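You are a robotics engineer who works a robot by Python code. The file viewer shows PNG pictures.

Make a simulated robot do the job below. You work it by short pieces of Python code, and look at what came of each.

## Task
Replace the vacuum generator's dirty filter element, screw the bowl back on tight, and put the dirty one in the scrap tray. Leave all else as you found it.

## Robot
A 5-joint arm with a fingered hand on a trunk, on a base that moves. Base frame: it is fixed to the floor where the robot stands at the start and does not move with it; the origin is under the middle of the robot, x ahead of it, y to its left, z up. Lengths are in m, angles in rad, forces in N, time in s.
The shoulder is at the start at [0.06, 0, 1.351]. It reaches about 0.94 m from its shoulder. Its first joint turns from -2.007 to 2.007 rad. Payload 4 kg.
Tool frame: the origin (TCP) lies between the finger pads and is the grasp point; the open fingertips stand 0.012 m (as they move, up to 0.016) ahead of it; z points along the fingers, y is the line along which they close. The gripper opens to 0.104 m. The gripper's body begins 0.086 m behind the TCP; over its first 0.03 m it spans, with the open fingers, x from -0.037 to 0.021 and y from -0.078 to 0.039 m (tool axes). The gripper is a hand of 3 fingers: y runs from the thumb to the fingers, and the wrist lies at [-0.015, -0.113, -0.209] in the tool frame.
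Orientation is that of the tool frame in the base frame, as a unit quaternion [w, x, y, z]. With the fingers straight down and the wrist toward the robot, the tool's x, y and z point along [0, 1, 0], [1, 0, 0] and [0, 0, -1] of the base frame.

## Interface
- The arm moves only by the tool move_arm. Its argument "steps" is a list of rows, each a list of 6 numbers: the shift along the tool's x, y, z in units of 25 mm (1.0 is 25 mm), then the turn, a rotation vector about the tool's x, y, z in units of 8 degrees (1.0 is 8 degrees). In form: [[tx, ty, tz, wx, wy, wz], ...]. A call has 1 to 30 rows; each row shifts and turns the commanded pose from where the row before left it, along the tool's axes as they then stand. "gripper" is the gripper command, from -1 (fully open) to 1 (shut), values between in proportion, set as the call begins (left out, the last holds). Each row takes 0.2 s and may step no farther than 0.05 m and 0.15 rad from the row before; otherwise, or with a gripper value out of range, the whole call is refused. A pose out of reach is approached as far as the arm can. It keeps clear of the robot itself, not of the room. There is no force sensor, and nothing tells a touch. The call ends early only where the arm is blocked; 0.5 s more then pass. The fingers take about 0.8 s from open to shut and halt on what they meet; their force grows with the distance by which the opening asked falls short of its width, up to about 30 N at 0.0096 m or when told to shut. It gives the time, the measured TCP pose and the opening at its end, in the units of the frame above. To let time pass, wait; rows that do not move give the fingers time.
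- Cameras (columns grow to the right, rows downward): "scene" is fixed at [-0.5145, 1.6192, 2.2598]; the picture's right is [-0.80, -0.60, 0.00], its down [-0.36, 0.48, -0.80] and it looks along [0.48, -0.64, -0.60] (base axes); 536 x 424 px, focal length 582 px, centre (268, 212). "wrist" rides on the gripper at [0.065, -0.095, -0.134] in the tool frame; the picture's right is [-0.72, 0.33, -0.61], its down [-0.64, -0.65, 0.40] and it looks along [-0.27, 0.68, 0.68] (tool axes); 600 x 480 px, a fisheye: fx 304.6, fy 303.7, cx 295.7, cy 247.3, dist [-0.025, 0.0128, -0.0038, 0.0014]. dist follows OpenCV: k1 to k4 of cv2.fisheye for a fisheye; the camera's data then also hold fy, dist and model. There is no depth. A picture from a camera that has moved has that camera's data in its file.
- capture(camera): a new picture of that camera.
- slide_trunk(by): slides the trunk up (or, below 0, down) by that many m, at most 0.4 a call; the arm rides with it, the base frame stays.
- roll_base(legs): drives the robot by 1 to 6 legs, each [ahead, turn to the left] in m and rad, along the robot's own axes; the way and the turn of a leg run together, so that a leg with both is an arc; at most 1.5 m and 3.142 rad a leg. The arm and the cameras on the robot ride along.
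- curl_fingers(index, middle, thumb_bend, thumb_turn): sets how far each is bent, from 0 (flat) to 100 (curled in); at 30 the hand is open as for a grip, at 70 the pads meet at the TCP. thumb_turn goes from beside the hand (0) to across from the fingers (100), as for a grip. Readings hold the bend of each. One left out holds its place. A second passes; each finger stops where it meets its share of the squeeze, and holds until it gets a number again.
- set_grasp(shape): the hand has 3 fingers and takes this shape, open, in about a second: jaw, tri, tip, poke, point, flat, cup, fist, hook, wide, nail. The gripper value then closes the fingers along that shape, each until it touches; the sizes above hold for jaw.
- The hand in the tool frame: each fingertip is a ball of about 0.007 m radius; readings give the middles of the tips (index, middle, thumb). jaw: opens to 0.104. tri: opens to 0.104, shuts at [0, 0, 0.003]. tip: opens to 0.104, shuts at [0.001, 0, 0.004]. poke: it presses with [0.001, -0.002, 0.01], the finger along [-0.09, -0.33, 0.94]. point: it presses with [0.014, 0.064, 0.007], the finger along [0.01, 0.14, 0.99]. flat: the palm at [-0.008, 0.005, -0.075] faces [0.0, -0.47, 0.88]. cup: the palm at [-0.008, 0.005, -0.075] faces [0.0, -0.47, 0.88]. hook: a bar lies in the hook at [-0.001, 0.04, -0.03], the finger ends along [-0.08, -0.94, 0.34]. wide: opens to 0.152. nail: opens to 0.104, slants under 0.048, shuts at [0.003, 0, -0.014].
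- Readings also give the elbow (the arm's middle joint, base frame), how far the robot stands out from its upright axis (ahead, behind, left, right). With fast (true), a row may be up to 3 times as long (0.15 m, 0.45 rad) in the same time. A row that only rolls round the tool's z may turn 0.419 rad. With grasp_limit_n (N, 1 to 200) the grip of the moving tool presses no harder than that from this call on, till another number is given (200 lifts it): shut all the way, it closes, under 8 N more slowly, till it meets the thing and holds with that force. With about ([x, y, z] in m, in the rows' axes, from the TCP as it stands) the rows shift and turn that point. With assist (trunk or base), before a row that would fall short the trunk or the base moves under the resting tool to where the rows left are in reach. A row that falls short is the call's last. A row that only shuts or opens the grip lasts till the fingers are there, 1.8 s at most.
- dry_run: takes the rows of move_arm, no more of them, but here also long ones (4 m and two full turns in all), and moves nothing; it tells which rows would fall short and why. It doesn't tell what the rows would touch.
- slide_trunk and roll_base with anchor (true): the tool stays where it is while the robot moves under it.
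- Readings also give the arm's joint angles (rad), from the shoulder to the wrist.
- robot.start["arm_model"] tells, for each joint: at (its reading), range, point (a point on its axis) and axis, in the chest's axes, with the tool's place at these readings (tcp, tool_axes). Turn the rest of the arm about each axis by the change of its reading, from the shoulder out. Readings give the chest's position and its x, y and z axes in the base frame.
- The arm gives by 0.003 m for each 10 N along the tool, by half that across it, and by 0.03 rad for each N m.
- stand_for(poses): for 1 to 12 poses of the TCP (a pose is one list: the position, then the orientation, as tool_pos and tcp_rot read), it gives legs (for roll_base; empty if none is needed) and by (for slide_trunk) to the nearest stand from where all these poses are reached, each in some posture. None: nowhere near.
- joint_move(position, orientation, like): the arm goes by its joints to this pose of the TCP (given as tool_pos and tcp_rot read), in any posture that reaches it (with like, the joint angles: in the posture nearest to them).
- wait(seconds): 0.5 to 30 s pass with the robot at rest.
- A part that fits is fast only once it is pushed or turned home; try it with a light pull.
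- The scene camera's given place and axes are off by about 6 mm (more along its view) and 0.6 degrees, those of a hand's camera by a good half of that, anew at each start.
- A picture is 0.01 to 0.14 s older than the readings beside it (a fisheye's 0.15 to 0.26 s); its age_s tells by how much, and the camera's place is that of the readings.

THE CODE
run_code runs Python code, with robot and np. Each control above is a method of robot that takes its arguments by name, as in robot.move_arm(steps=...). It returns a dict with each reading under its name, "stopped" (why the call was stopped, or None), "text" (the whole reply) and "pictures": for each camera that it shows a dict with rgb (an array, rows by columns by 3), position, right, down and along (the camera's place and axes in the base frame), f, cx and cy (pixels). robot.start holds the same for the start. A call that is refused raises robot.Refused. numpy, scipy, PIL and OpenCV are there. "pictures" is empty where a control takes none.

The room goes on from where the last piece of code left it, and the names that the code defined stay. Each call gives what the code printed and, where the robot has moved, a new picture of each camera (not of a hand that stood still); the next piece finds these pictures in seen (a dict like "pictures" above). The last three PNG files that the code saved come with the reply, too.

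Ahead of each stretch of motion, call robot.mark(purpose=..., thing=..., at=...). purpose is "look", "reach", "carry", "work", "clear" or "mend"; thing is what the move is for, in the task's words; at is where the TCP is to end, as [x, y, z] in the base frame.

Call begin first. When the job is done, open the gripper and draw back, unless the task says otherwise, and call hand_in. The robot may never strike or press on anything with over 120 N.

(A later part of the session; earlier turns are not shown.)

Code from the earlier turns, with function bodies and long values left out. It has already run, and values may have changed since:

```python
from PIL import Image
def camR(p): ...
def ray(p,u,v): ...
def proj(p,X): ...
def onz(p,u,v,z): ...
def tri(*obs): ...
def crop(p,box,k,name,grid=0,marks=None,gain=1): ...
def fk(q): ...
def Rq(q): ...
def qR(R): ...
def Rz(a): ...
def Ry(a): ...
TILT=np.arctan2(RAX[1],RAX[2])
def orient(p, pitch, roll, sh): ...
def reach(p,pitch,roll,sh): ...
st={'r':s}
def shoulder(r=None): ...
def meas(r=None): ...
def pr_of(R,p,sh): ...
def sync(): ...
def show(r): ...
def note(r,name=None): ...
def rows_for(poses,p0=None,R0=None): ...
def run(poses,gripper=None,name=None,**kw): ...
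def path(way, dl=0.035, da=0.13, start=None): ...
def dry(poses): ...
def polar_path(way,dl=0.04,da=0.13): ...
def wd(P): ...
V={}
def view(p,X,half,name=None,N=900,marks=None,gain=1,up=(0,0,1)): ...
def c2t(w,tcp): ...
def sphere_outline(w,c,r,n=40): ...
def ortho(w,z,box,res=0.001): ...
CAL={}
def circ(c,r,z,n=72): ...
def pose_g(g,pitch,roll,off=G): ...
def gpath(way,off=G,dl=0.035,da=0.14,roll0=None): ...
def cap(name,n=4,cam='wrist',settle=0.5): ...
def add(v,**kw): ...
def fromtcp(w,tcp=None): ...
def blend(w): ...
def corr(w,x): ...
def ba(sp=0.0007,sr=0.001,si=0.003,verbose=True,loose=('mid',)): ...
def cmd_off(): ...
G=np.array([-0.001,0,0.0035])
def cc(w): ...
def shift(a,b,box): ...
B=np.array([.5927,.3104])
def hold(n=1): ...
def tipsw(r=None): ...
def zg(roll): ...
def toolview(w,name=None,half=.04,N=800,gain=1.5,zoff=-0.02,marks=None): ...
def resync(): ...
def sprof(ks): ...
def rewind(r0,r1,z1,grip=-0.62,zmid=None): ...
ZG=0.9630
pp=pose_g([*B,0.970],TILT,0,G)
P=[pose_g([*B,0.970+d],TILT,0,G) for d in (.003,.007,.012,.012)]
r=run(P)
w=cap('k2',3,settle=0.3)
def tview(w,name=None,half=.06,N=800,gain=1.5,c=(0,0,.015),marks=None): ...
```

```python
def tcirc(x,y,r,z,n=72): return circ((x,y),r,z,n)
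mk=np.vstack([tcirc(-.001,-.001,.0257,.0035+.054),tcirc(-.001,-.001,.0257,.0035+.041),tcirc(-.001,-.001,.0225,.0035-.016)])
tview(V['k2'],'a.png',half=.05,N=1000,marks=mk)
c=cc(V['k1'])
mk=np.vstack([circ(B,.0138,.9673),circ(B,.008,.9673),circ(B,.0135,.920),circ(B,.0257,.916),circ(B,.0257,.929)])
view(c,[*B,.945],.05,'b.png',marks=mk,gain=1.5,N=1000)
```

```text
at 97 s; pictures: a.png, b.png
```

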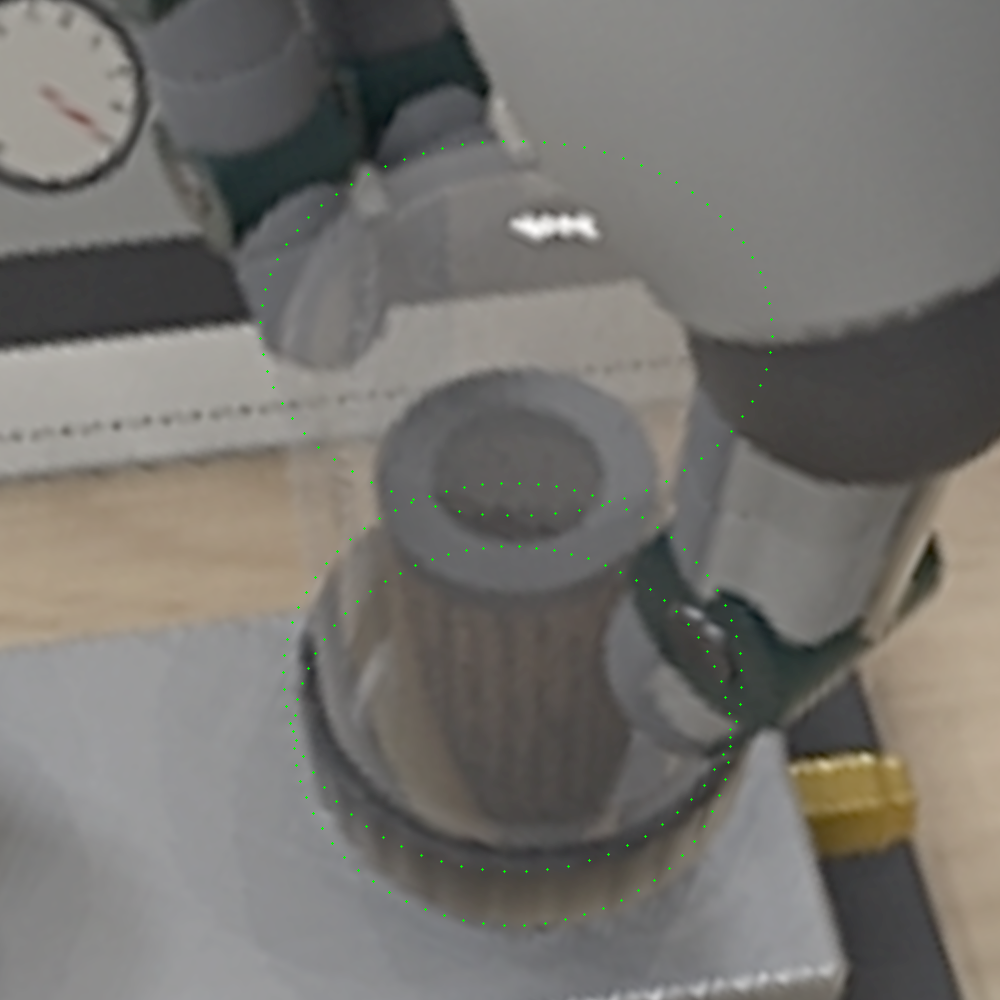

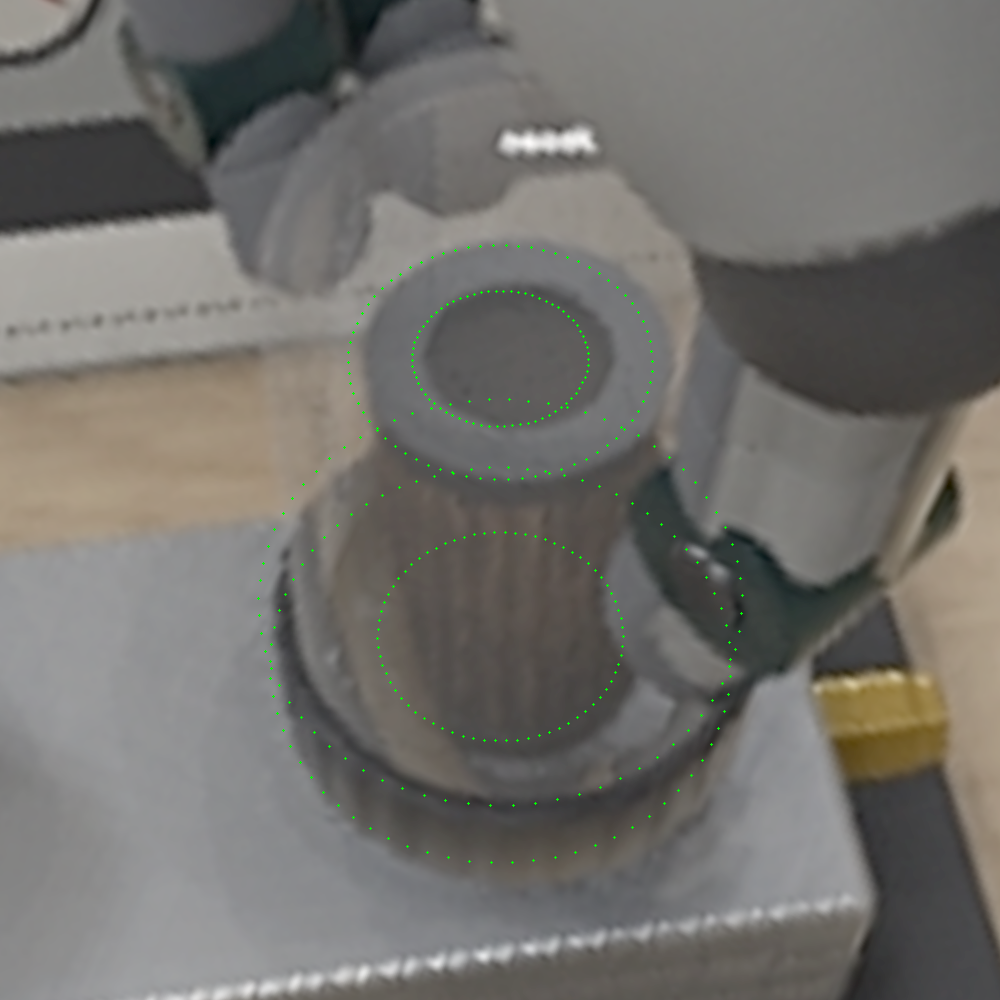

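```python
BT=np.array([0.575,0.165])
resync()
P=gpath([([*B,1.036],TILT,0),([.590,.285,1.046],TILT,0),([.580,.205,1.03],TILT,0),([*BT,0.98],TILT,0),([*BT,0.928],TILT,0)],off=G,dl=0.028)
P+=[pose_g([*BT,z],TILT,0,G) for z in (.920,.9165,.9145,.9145)]
print(len(P),wd(P));dry(P)
robot.mark(purpose='carry',thing='bowl',at=[float(x) for x in P[-1][0]])
r=run(P);print(r['fingertips'])
w=cap('k3',3,settle=0.3);sc=cap('s_k3',3,'scene',settle=0)
Image.fromarray(np.hstack([tview(V['k2'])['rgb'],tview(w)['rgb']])).save('a.png')
view(corr(sc,CAL['s']),[.58,.24,.92],.14,'b.png',gain=1.2,N=900)
```

```text
15 [0.423 0.416 0.397 0.381 0.366 0.353 0.352 0.351 0.352 0.365 0.379 0.383 0.385 0.386 0.386]
every row is in reach
fingertips at the last pose, as now bent (base frame): [[0.596, 0.181, 0.914], [0.602, 0.165, 0.914], [0.547, 0.155, 0.915]]
t 99.9 pos [0.5747, 0.1669, 0.9184] gap 0.0396 bend [57.0, 56.0, 55.0, 100.0] q [-0.363, 1.061, 0.0, 2.187, 0.0, -0.757, 0.005] stopped None
  err mm [0.0538 0.9647 0.4   ] deg [ 0.3772 -0.2606 -0.1003]
[[0.0059, 0.0241, 0.0043], [-0.0111, 0.0247, 0.0042], [-0.0003, -0.0298, 0.0026]]
at 100 s; pictures: scene, wrist, a.png, b.png
```

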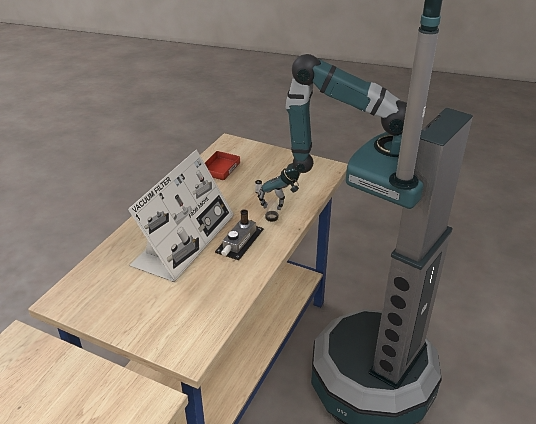

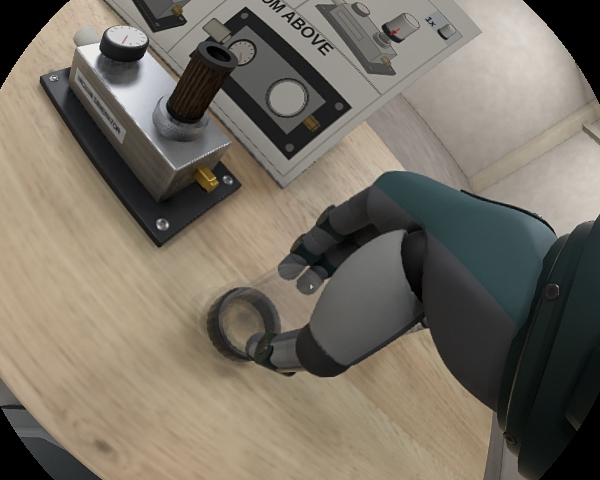

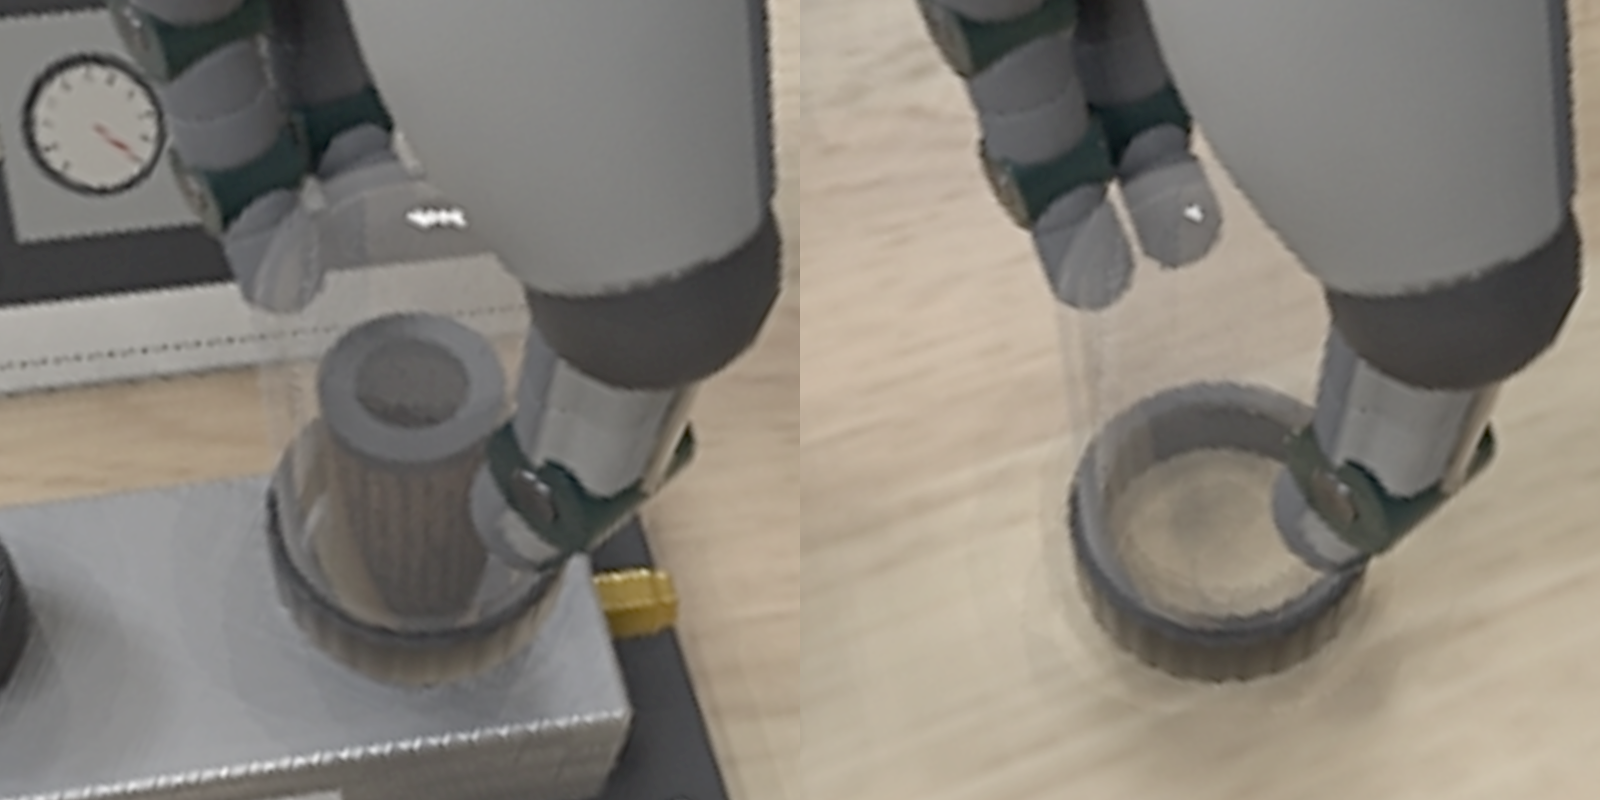

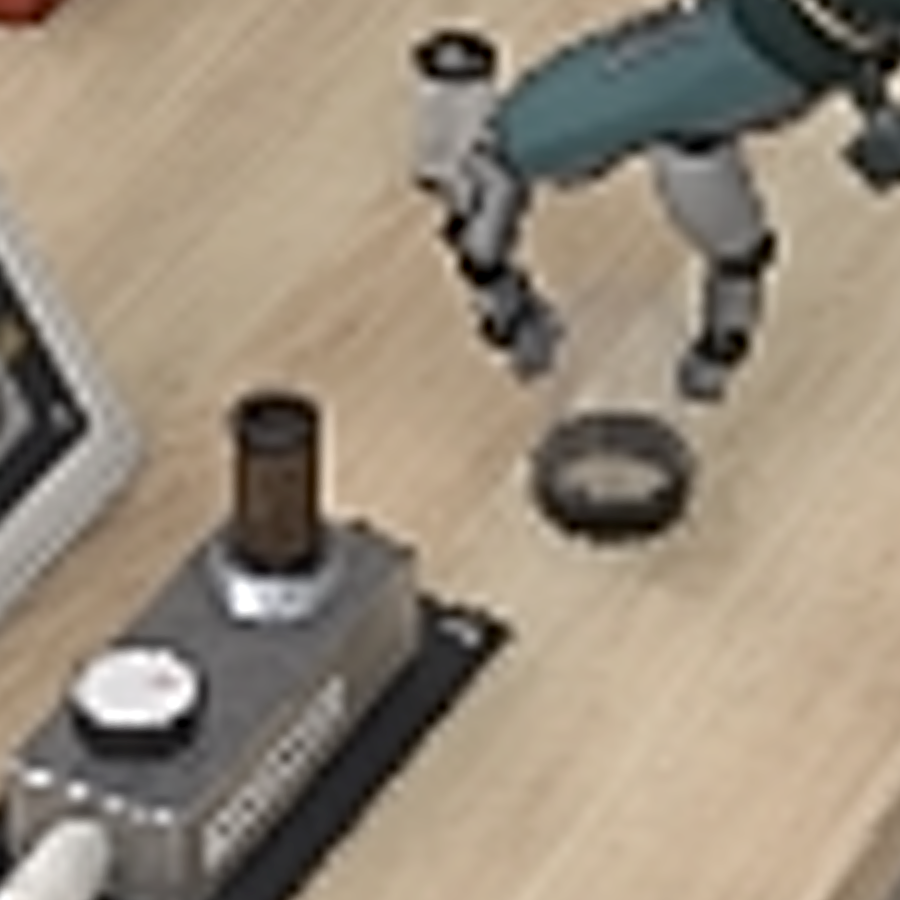

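```python
crop(V['k3'],(30,10,260,250),5,'a.png',10,gain=1.4)
crop(V['k0'],(80,150,330,430),4,'b.png',10,gain=1.4)
for k in ('k3','k0'):
    c=cc(V[k]);print({n:np.round(proj(c,X)[0],1).tolist() for n,X in CAL['X'].items()})
mk=np.vstack([circ(B,.0138,.9673),circ(B,.008,.9673),circ(B,.0135,.920),circ(B,.019,.919),circ(B,.019,.9055)])
view(cc(V['k3']),[*B,.94],.05,'c.png',marks=mk,gain=1.6,N=900)
```

```text
{'el': [425.0, 315.2], 'tfrt': [476.0, 306.4], 'T_tfrb': [459.8, 312.6], 'tflt': [432.7, 240.9], 'T_tflb': [416.0, 250.4], 'tbrt': [474.5, 266.2], 'tblt': [435.5, 207.5], 'T_sign': [282.2, 189.4], 'b_br': [227.1, 179.6], 'b_fr': [161.8, 223.5], 'b_fl': [53.8, 77.2], 'T_k1': [434.4, 579.7], 'T_k2': [102.2, 445.6], 'gauge': [126.9, 35.9], 'dirty': [216.9, 54.8], 'T_c': [451.3, 589.6], 'T_far': [494.8, 310.3], 'c_br': [231.4, 143.4], 'c_fr': [174.8, 169.9], 'c_fl': [75.8, 47.0]}
{'el': [420.8, 470.9], 'tfrt': [476.9, 439.7], 'T_tfrb': [461.1, 441.8], 'tflt': [450.1, 386.0], 'T_tflb': [433.0, 390.4], 'tbrt': [486.6, 396.7], 'tblt': [462.2, 343.7], 'T_sign': [321.3, 355.6], 'b_br': [272.9, 356.5], 'b_fr': [211.6, 406.2], 'b_fl': [105.5, 219.5], 'T_k1': [376.6, 664.9], 'T_k2': [148.8, 558.6], 'gauge': [184.7, 212.1], 'dirty': [281.4, 302.8], 'T_c': [391.0, 675.8], 'T_far': [499.1, 428.1], 'c_br': [282.5, 342.2], 'c_fr': [229.8, 385.2], 'c_fl': [128.7, 207.6]}
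at 100 s; pictures: a.png, b.png, c.png
```

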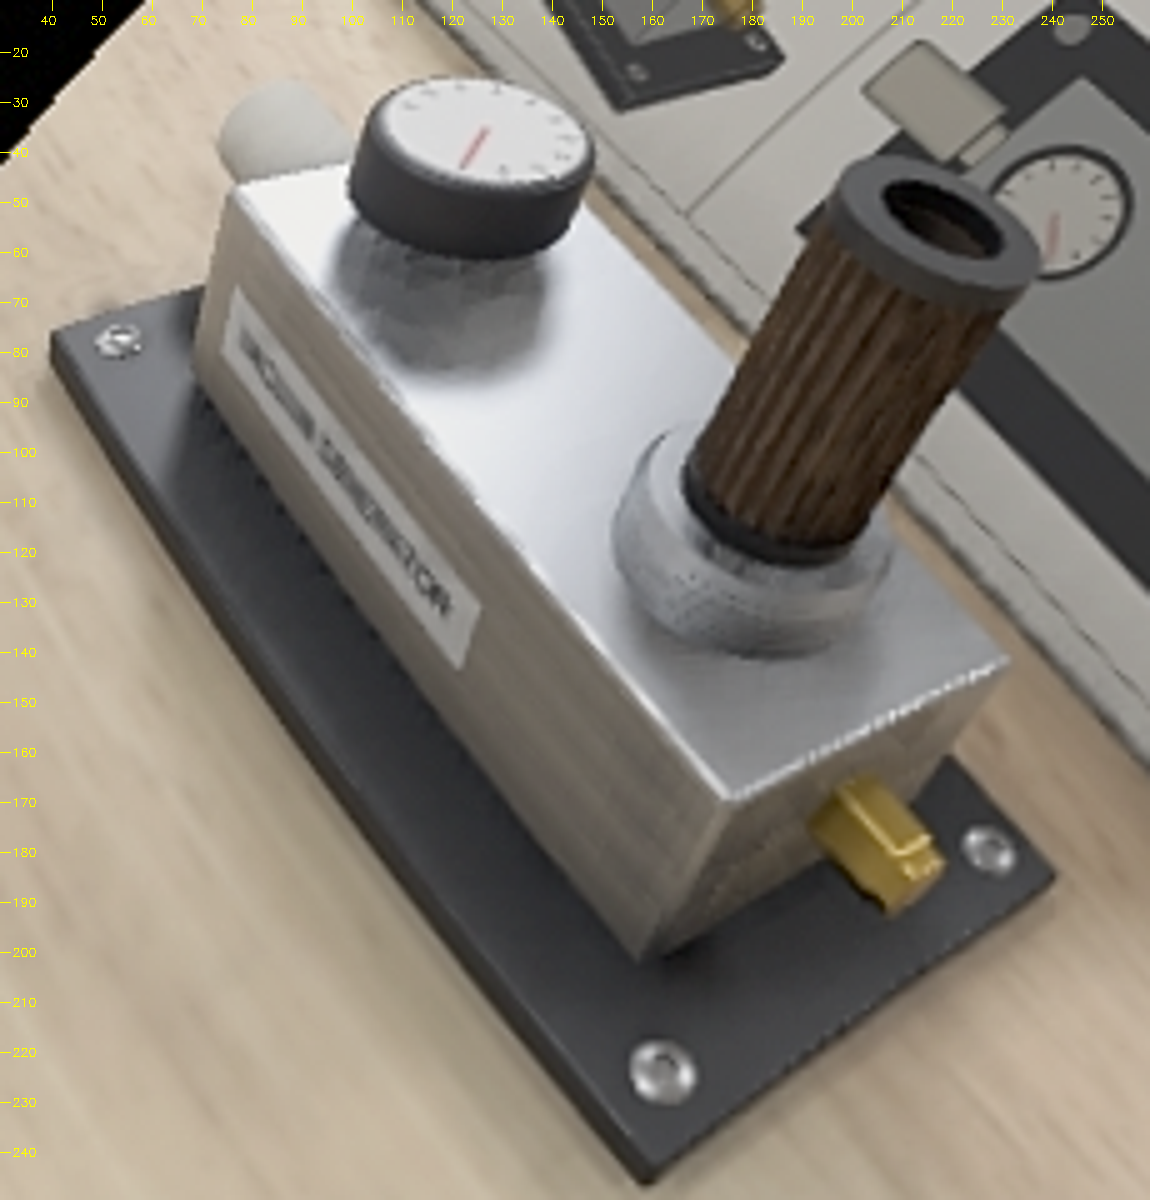

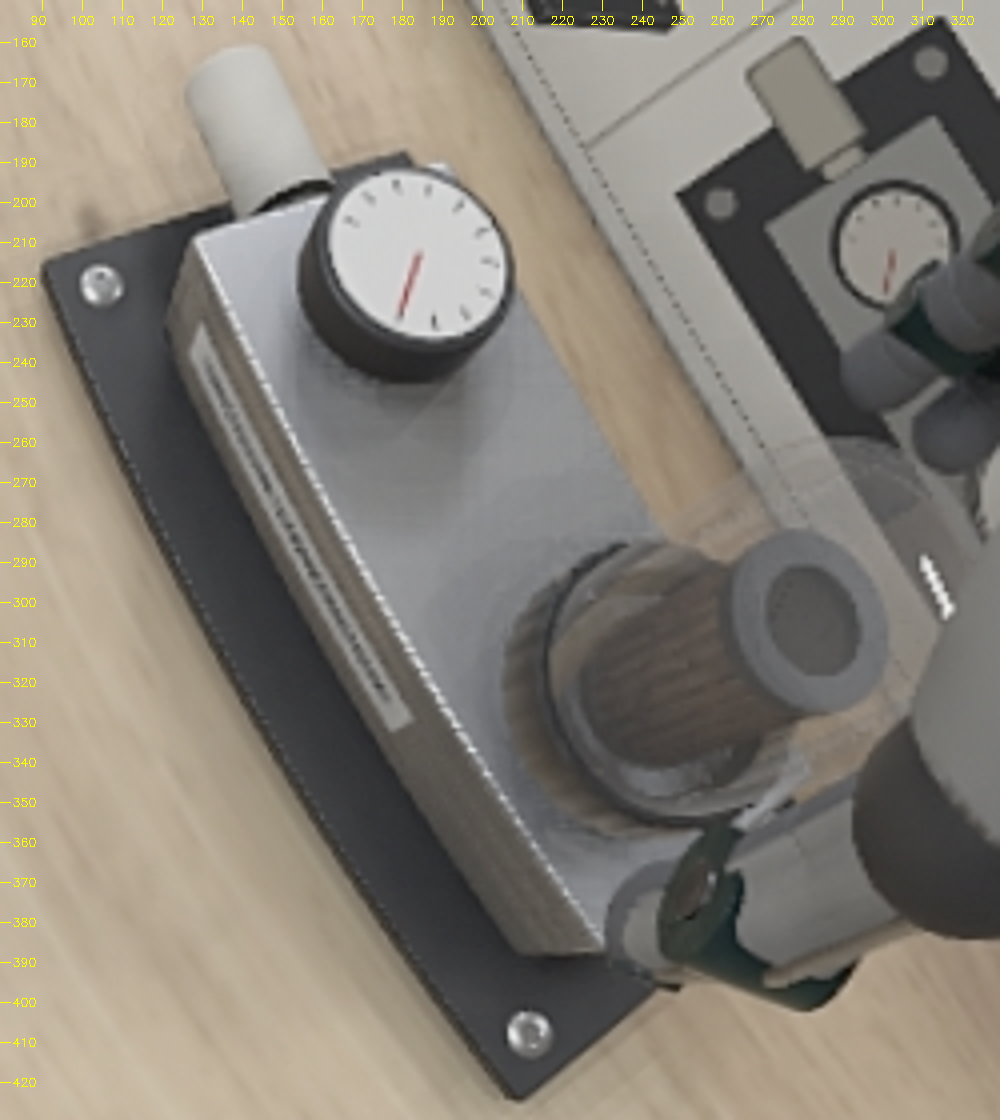

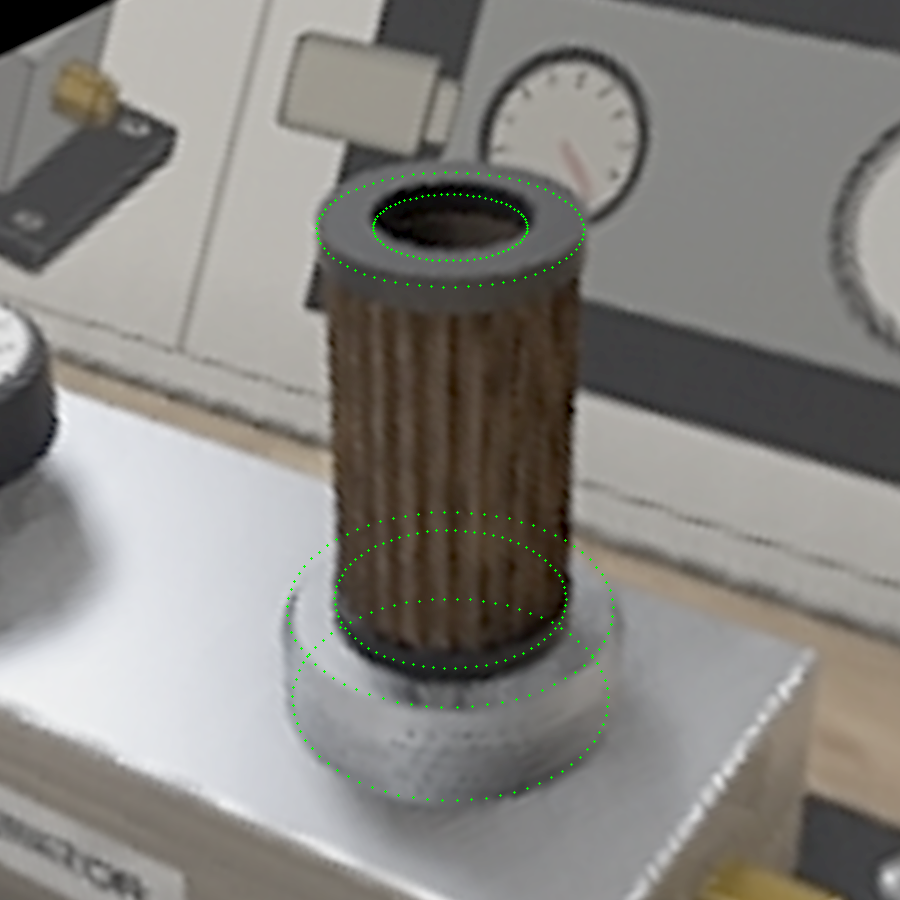

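```python
add('k3',b_br=(227.3,179.7),b_fr=(162.2,224),b_fl=(53.2,77.8),gauge=(127,35.3),dirty=(218.2,53.4),c_br=(231.3,141.7),c_fr=(175.3,169.3),c_fl=(76,46.8))
add('k0',b_fr=(211.8,407.9),b_fl=(104.8,220.6),gauge=(184.3,212.7),dirty=(282.5,304.4),c_fl=(127.8,208.8))
ba(sp=.001,sr=.002,loose=('mid','a2'),verbose=False)
for n in ('dirty','el','b_br','b_fr','b_fl','gauge','c_fr','tfrt','tflt','tbrt','tblt'): print(n,CAL['X'][n])
B=CAL['X']['dirty'][:2].copy();ZT=CAL['X']['dirty'][2]
GE=np.array([-0.002,0,0.0035])
resync()
robot.mark(purpose='clear',thing='bowl',at=[0.58,0.19,0.99])
r=run(hold(2),gripper=-0.45)
P=gpath([([*BT,0.95],TILT,0),([.578,.19,0.99],TILT,0),([.588,.27,1.005],TILT,0),([*B,0.995],TILT,0),([*B,0.958],TILT,0)],off=GE,dl=0.03)
P+=[pose_g([*B,ZT-.017],TILT,0,GE)]*2
robot.mark(purpose='reach',thing='dirty filter element',at=[float(x) for x in P[-1][0]])
r=run(P[:3]);r=run(P[3:],gripper=-0.15);print(tipsw())
w=cap('d0',3,settle=0.3);sc=cap('s_d0',3,'scene',settle=0)
mk=np.vstack([tcirc(GE[0],GE[1],.0138,GE[2]-.017),tcirc(GE[0],GE[1],.008,GE[2]-.017),tcirc(GE[0],GE[1],.0138,GE[2]+.033)])
tview(w,'a.png',half=.05,N=900,marks=mk)
```

```text
cost 32.83415283980088 wrist [0.8703 3.1158 3.7801] [-0.0901  0.1746  0.0825] [0.0007 0.0002 0.0003] sd [0.634  0.5273 1.3171] [0.1605 0.1773 0.1289]
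scene [-0.5306  5.9912 -5.1885] [-0.1763 -0.1852 -0.0819] table 0.8596965513288509 0.0018249873288754858
dirty [0.5928 0.3094 0.968 ]
el [0.7276 0.0513 0.9063]
b_br [0.6408 0.2688 0.8663]
b_fr [0.5643 0.2539 0.8655]
b_fl [0.5302 0.4296 0.8654]
gauge [0.5761 0.3957 0.9263]
c_fr [0.5694 0.2701 0.9062]
tfrt [ 0.9345 -0.0772  0.8931]
tflt [0.8994 0.0762 0.8925]
tbrt [ 1.0451 -0.0504  0.8939]
tblt [1.0145 0.1004 0.8912]
t 101.3 pos [0.5741, 0.1675, 0.9185] gap 0.0756 bend [41.0, 41.0, 41.0, 99.0] q [-0.363, 1.065, 0.0, 2.185, 0.0, -0.757, 0.005] stopped None
  err mm [-0.5375  1.5324  0.7   ] deg [ 0.3481 -0.1012 -0.1003]
t 102.3 pos [0.5756, 0.1791, 0.9738] gap 0.0757 bend [41.0, 41.0, 41.0, 99.0] q [-0.391, 0.885, 0.0, 2.267, 0.0, -0.663, 0.002] stopped None
  err mm [-0.1406 -0.2502  0.3   ] deg [ 0.253  -0.4454  0.0183]
t 104.5 pos [0.5923, 0.3112, 0.9551] gap 0.0594 bend [47.0, 47.0, 47.0, 100.0] q [-0.618, 0.986, 0.0, 1.979, 0.0, -0.471, 0.002] stopped None
  err mm [0.615  0.123  0.6435] deg [-0.0526 -0.1018 -0.0104]
[[   0.0388   46.9917    0.9507]
 [   0.0382   21.4497    0.9507]
 [   0.0376 -147.9305    0.9519]]
at 105 s; pictures: scene, wrist, a.png
```

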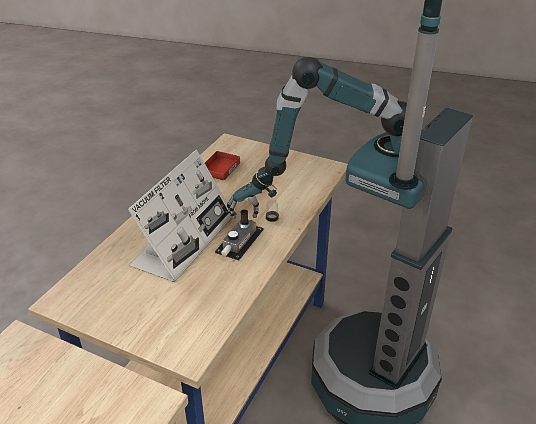

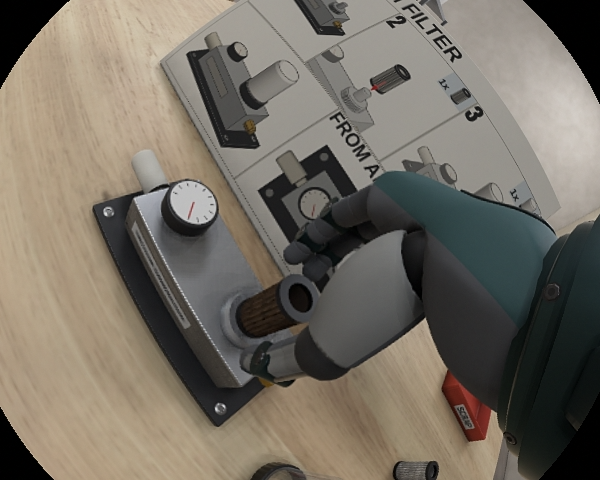

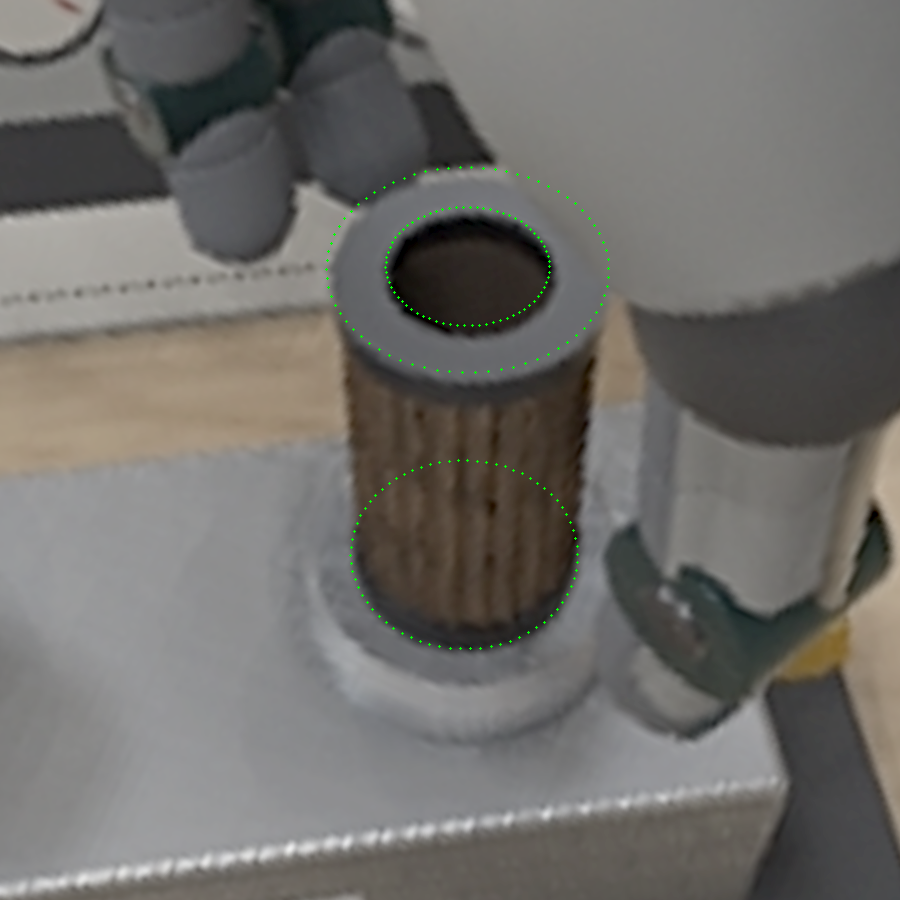

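```python
r=run(hold(1),gripper=1.0,grasp_limit_n=16)
r=run(hold(3));print(r['fingertips']);print(tipsw())
w=cap('d1',3,settle=0.3)
D_seat=(st['p'].copy(),st['R'].copy(),meas(),cmd_off())
resync()
z0=(st['p']+st['R']@GE)[2];print(z0,st['p']+st['R']@GE)
P=[pose_g([*B,z0+d],TILT,0,GE) for d in (.003,.008,.014,.021,.029,.038,.045,.045)]
robot.mark(purpose='carry',thing='dirty filter element',at=[0.96,0.01,0.90])
r=run(P);print(r['fingertips'])
w=cap('d2',3,settle=0.3);sc=cap('s_d2',3,'scene',settle=0)
Image.fromarray(np.hstack([tview(V['d1'],half=.05,marks=mk)['shown'],tview(w,half=.06,c=(0,0,.035),marks=mk)['shown']])).save('a.png')
view(corr(sc,CAL['s']),[*B,.96],.08,'b.png',gain=1.2,N=700)
```

```text
t 106.8 pos [0.5922, 0.3112, 0.9551] gap 0.0203 bend [64.0, 63.0, 61.0, 100.0] q [-0.618, 0.986, 0.0, 1.981, 0.0, -0.473, 0.002] stopped None
  err mm [0.515  0.123  0.6435] deg [-0.0526 -0.1018 -0.0104]
t 107.6 pos [0.5921, 0.3113, 0.9551] gap 0.02 bend [64.0, 64.0, 61.0, 100.0] q [-0.618, 0.986, 0.0, 1.981, 0.0, -0.473, 0.002] stopped None
  err mm [0.415  0.223  0.6435] deg [-0.0526 -0.1018 -0.0104]
[[0.0058, 0.0157, 0.004], [-0.0116, 0.0157, 0.0045], [-0.0006, -0.0188, 0.0032]]
[[   0.0179   60.8944    0.9511]
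 [   0.0188    4.4638    0.9506]
 [   0.0184 -148.8374    0.9519]]
0.9516625 [0.5926 0.3096 0.9517]
t 109.4 pos [0.5937, 0.3112, 1.0002] gap 0.02 bend [64.0, 64.0, 61.0, 100.0] q [-0.616, 0.859, 0.0, 2.04, 0.0, -0.405, 0.0] stopped None
  err mm [2.015  0.1229 0.0375] deg [-0.0526 -0.1018 -0.0078]
[[0.0058, 0.0157, 0.004], [-0.0116, 0.0157, 0.0045], [-0.0006, -0.0188, 0.0032]]
at 109 s; pictures: scene, wrist, a.png, b.png
```

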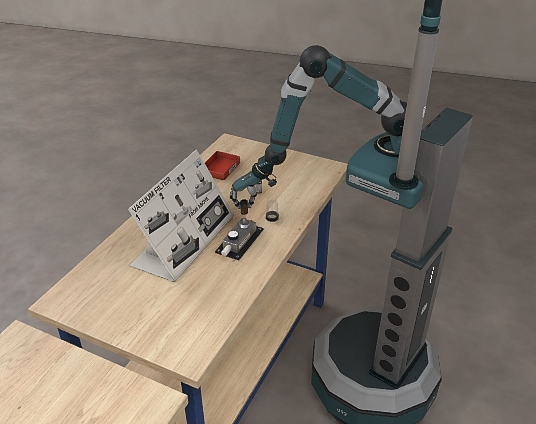

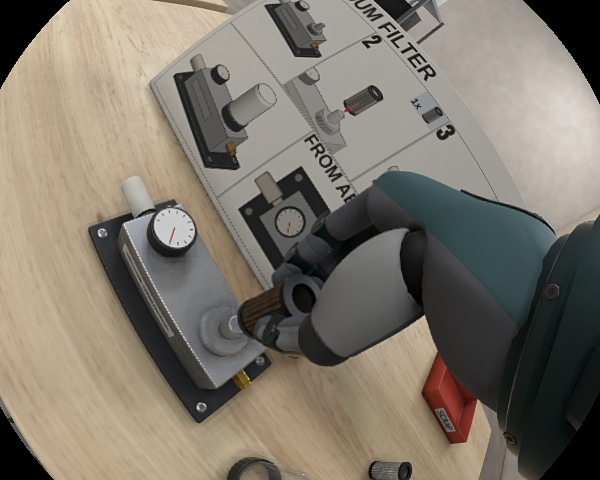

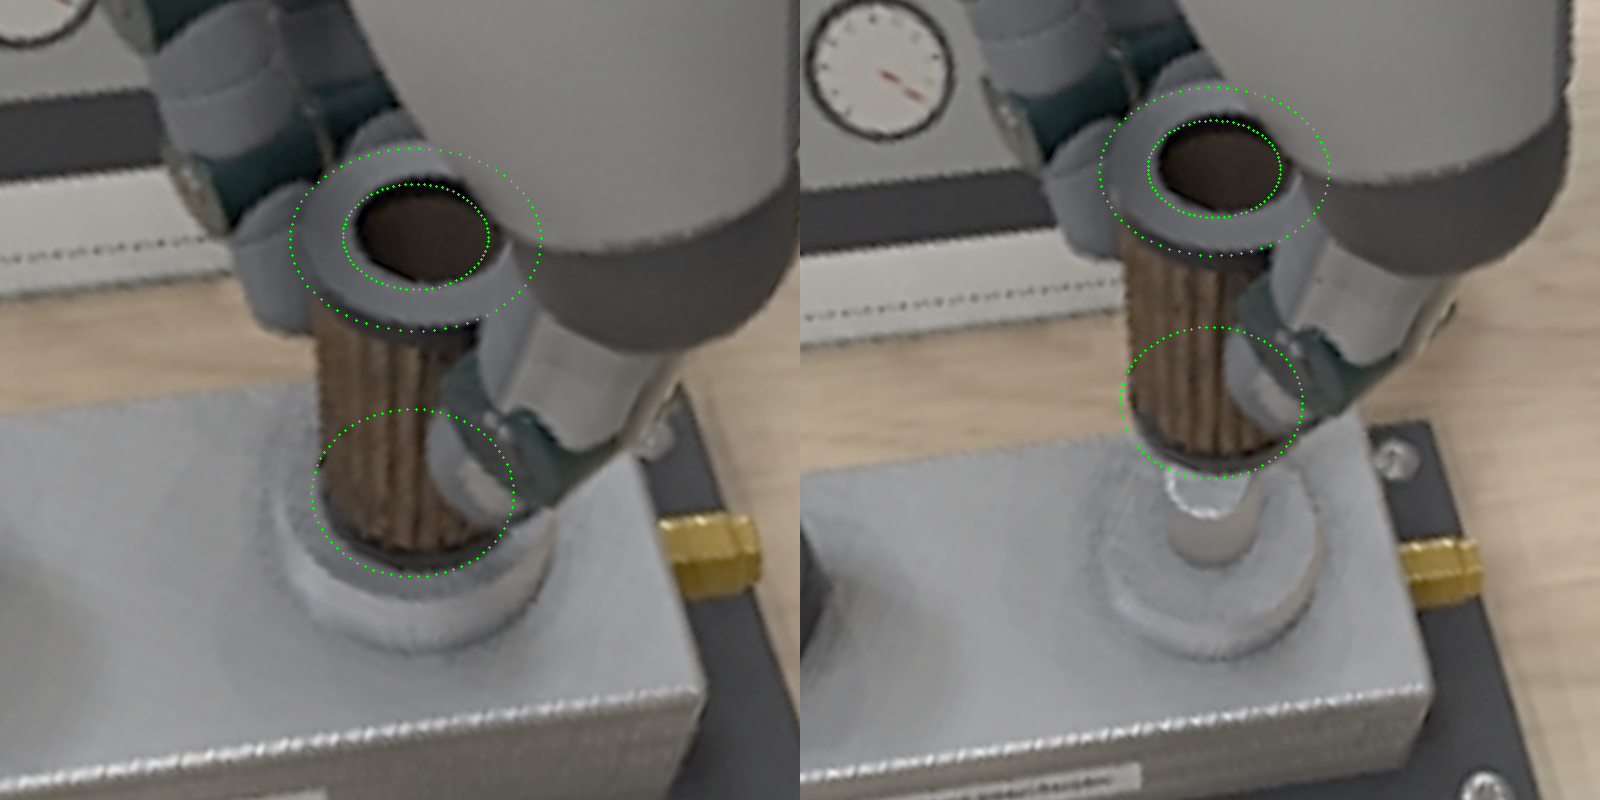

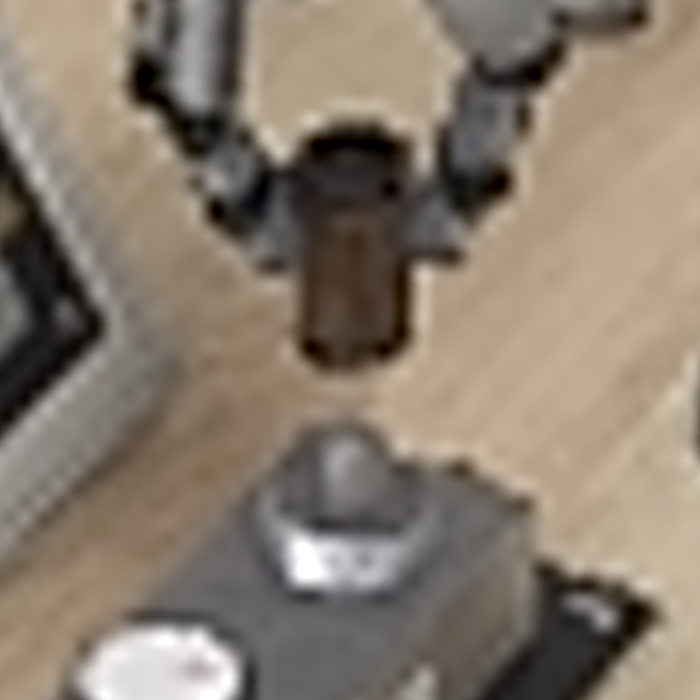

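```python
resync()
T13=TILT+np.radians(13)
P=gpath([([.612,.25,1.0],TILT,0),([.67,.16,1.0],TILT,0),([.80,.065,0.995],TILT+.08,0),([.92,.022,.975],T13-.03,0),([.962,.012,.945],T13,0),([.965,.011,.912],T13,0)],off=GE,dl=0.042)
P+=[pose_g([.965,.011,z],T13,0,GE) for z in (.903,.900,.900)]
print(len(P),wd(P));dry(P)
robot.mark(purpose='carry',thing='dirty filter element',at=[float(x) for x in P[-1][0]])
d=robot.dry_run(steps=rows_for(P))
if 'every row' in d['text']:
    r=run(P);print(r['fingertips'],r['chest position'])
    w=cap('t0',3,settle=0.3);sc=cap('s_t0',3,'scene',settle=0)
    tview(w,'a.png',half=.09,c=(0,0,.02),marks=mk)
    view(corr(sc,CAL['s']),[.96,.01,.9],.14,'b.png',gain=1.2,N=700)
```

```text
19 [0.417 0.41  0.412 0.418 0.425 0.446 0.468 0.492 0.517 0.541 0.566 0.592 0.618 0.64  0.663 0.678 0.681 0.682 0.682]
every row is in reach
fingertips at the last pose, as now bent (base frame): [[0.98, 0.019, 0.903], [0.981, 0.001, 0.903], [0.947, 0.013, 0.896]]
t 113.3 pos [0.9646, 0.0128, 0.9022] gap 0.0192 bend [64.0, 64.0, 61.0, 100.0] q [0.003, 1.653, 0.0, 0.634, 0.0, -0.019, 0.002] stopped None
  err mm [ 0.3808 -0.2026 -1.2103] deg [0.0898 0.0868 0.1154]
[[0.0058, 0.0157, 0.004], [-0.0116, 0.0157, 0.0045], [-0.0006, -0.0188, 0.0032]] [0.1201, 0.0005, 1.3515]
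at 113 s; pictures: scene, wrist, a.png, b.png
```

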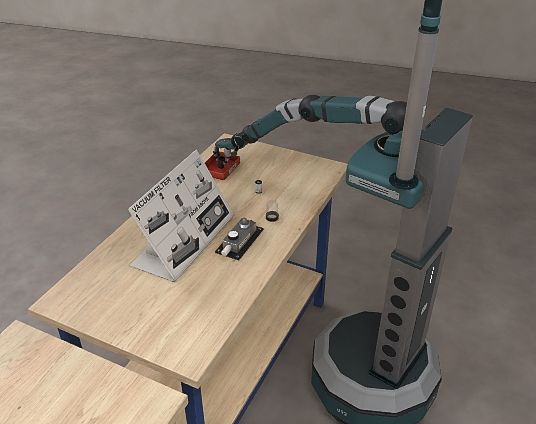

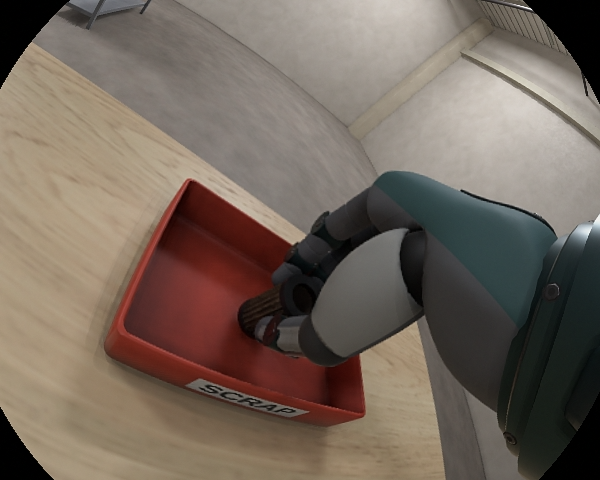

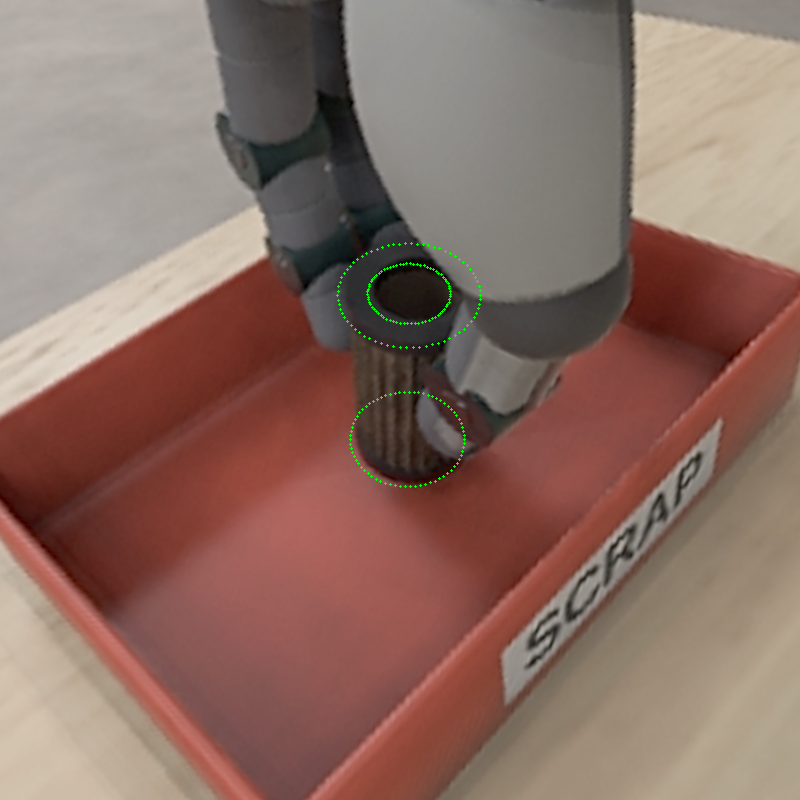

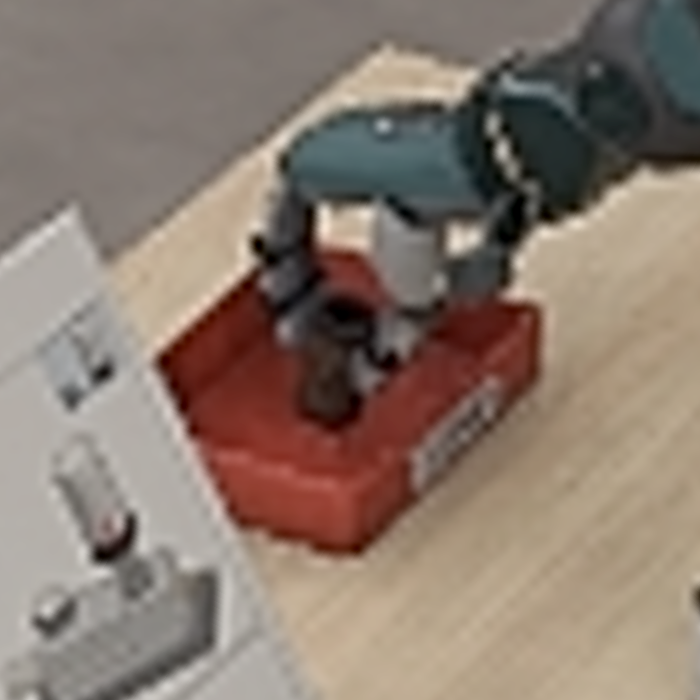

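```python
robot.mark(purpose='clear',thing='dirty filter element',at=[0.955,0.012,0.96])
r=run(hold(3),gripper=0.1)
resync()
E=CAL['X']['el'][:2].copy()
P=gpath([([.961,.011,.93],T13,0),([.945,.014,.965],T13,0),([.86,.03,.975],TILT+.1,0),([.76,.046,.965],TILT,0),([*E,0.94],TILT,0)],off=GE,dl=0.04);P+=P[-1:]
r=run(P[:3])
robot.mark(purpose='reach',thing='new filter element',at=[float(E[0]),float(E[1]),0.895])
r=run(P[3:],gripper=-0.15)
w=cap('n0',3,settle=0.3);sc=cap('s_n0',3,'scene',settle=0)
c=cc(w)
mk2=np.vstack([circ(E,.0138,.909),circ(E,.008,.909),circ(E,.0138,.859)])
view(c,[*E,.885],.045,'a.png',marks=mk2,gain=1.4)
view(corr(sc,CAL['s']),[.96,.01,.9],.12,'b.png',gain=1.2,N=600)
```

```text
t 114.9 pos [0.9644, 0.0129, 0.9023] gap 0.0458 bend [52.0, 52.0, 55.0, 100.0] q [0.002, 1.653, 0.0, 0.637, 0.0, -0.021, 0.002] stopped None
  err mm [ 0.1808 -0.1026 -1.1103] deg [0.0898 0.0868 0.1154]
t 116.1 pos [0.9155, 0.0217, 0.9713] gap 0.0456 bend [52.0, 52.0, 55.0, 100.0] q [-0.009, 1.285, 0.0, 1.19, 0.0, -0.168, 0.003] stopped None
  err mm [-0.5086  0.3718 -0.4739] deg [ 0.0517 -0.2156 -0.1189]
t 117.8 pos [0.7263, 0.0547, 0.9447] gap 0.0587 bend [47.0, 47.0, 48.0, 100.0] q [-0.068, 1.051, 0.0, 1.848, 0.0, -0.41, 0.007] stopped None
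  err mm [-1.1938  1.4491  1.2   ] deg [ 0.2569 -0.3967 -0.2864]
at 118 s; pictures: scene, wrist, a.png, b.png
```

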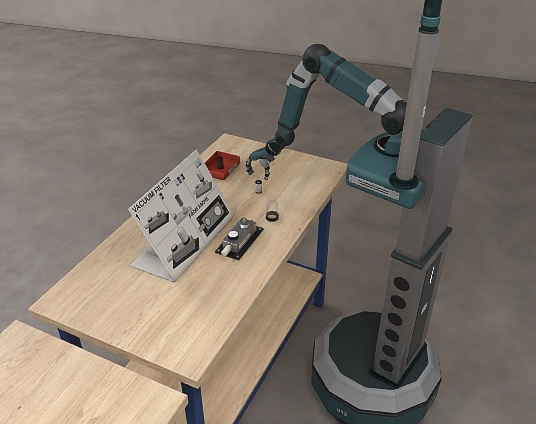

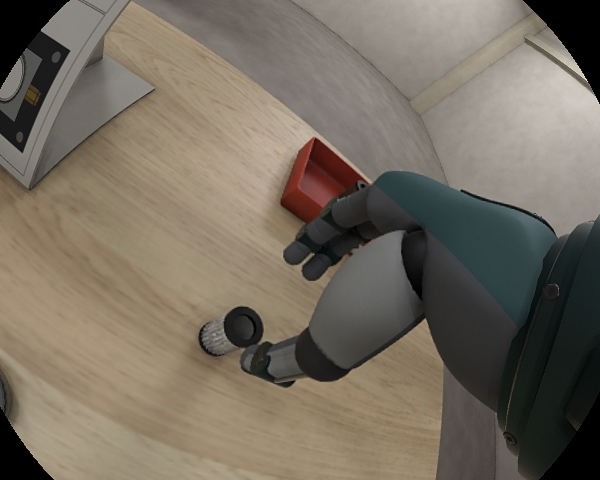

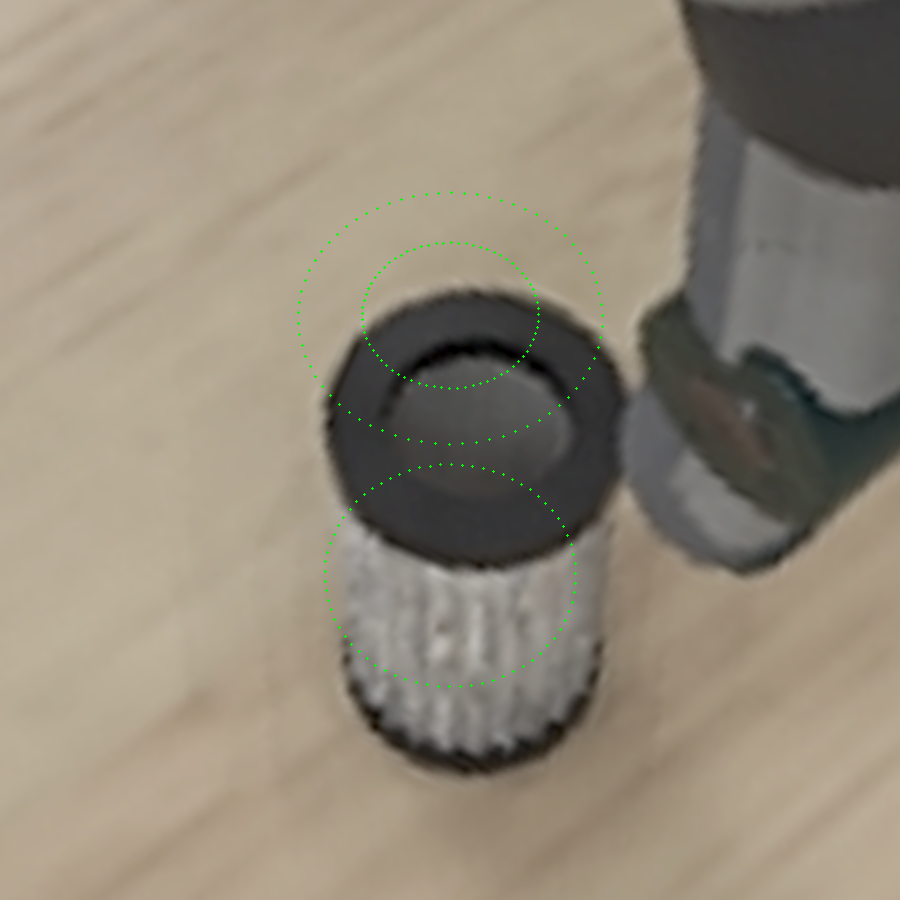

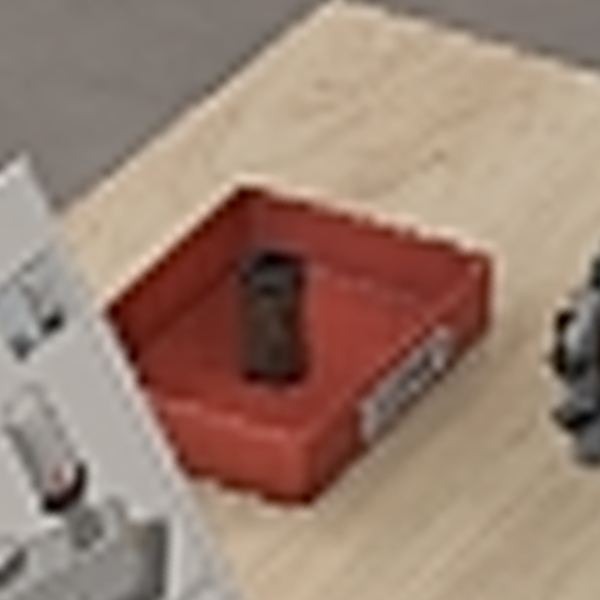

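```python
r=robot.wait(seconds=0.5);note(r);show(r)
w=cap('n1',3,settle=0)
c=cc(w)
view(c,[*E,.885],.045,'a.png',marks=mk2,gain=1.4)
print(V['n0']['position'],w['position'],cmd_off()*1e3)
crop(w,(180,290,280,370),8,'b.png',10)
```

```text
t 118.3 pos [0.7266, 0.0547, 0.9446] gap 0.0587 bend [47.0, 47.0, 48.0, 100.0] q [-0.068, 1.051, 0.0, 1.847, 0.0, -0.407, 0.007] stopped None
[0.6267 0.1106 1.0792] [0.6253 0.112  1.0785] [[-0.9645 -0.7347 -0.8125]
 [-0.6298 -0.0558 -0.7125]
 [-0.4772  0.0051 -0.5375]]
at 118 s; pictures: scene, wrist, a.png, b.png
```

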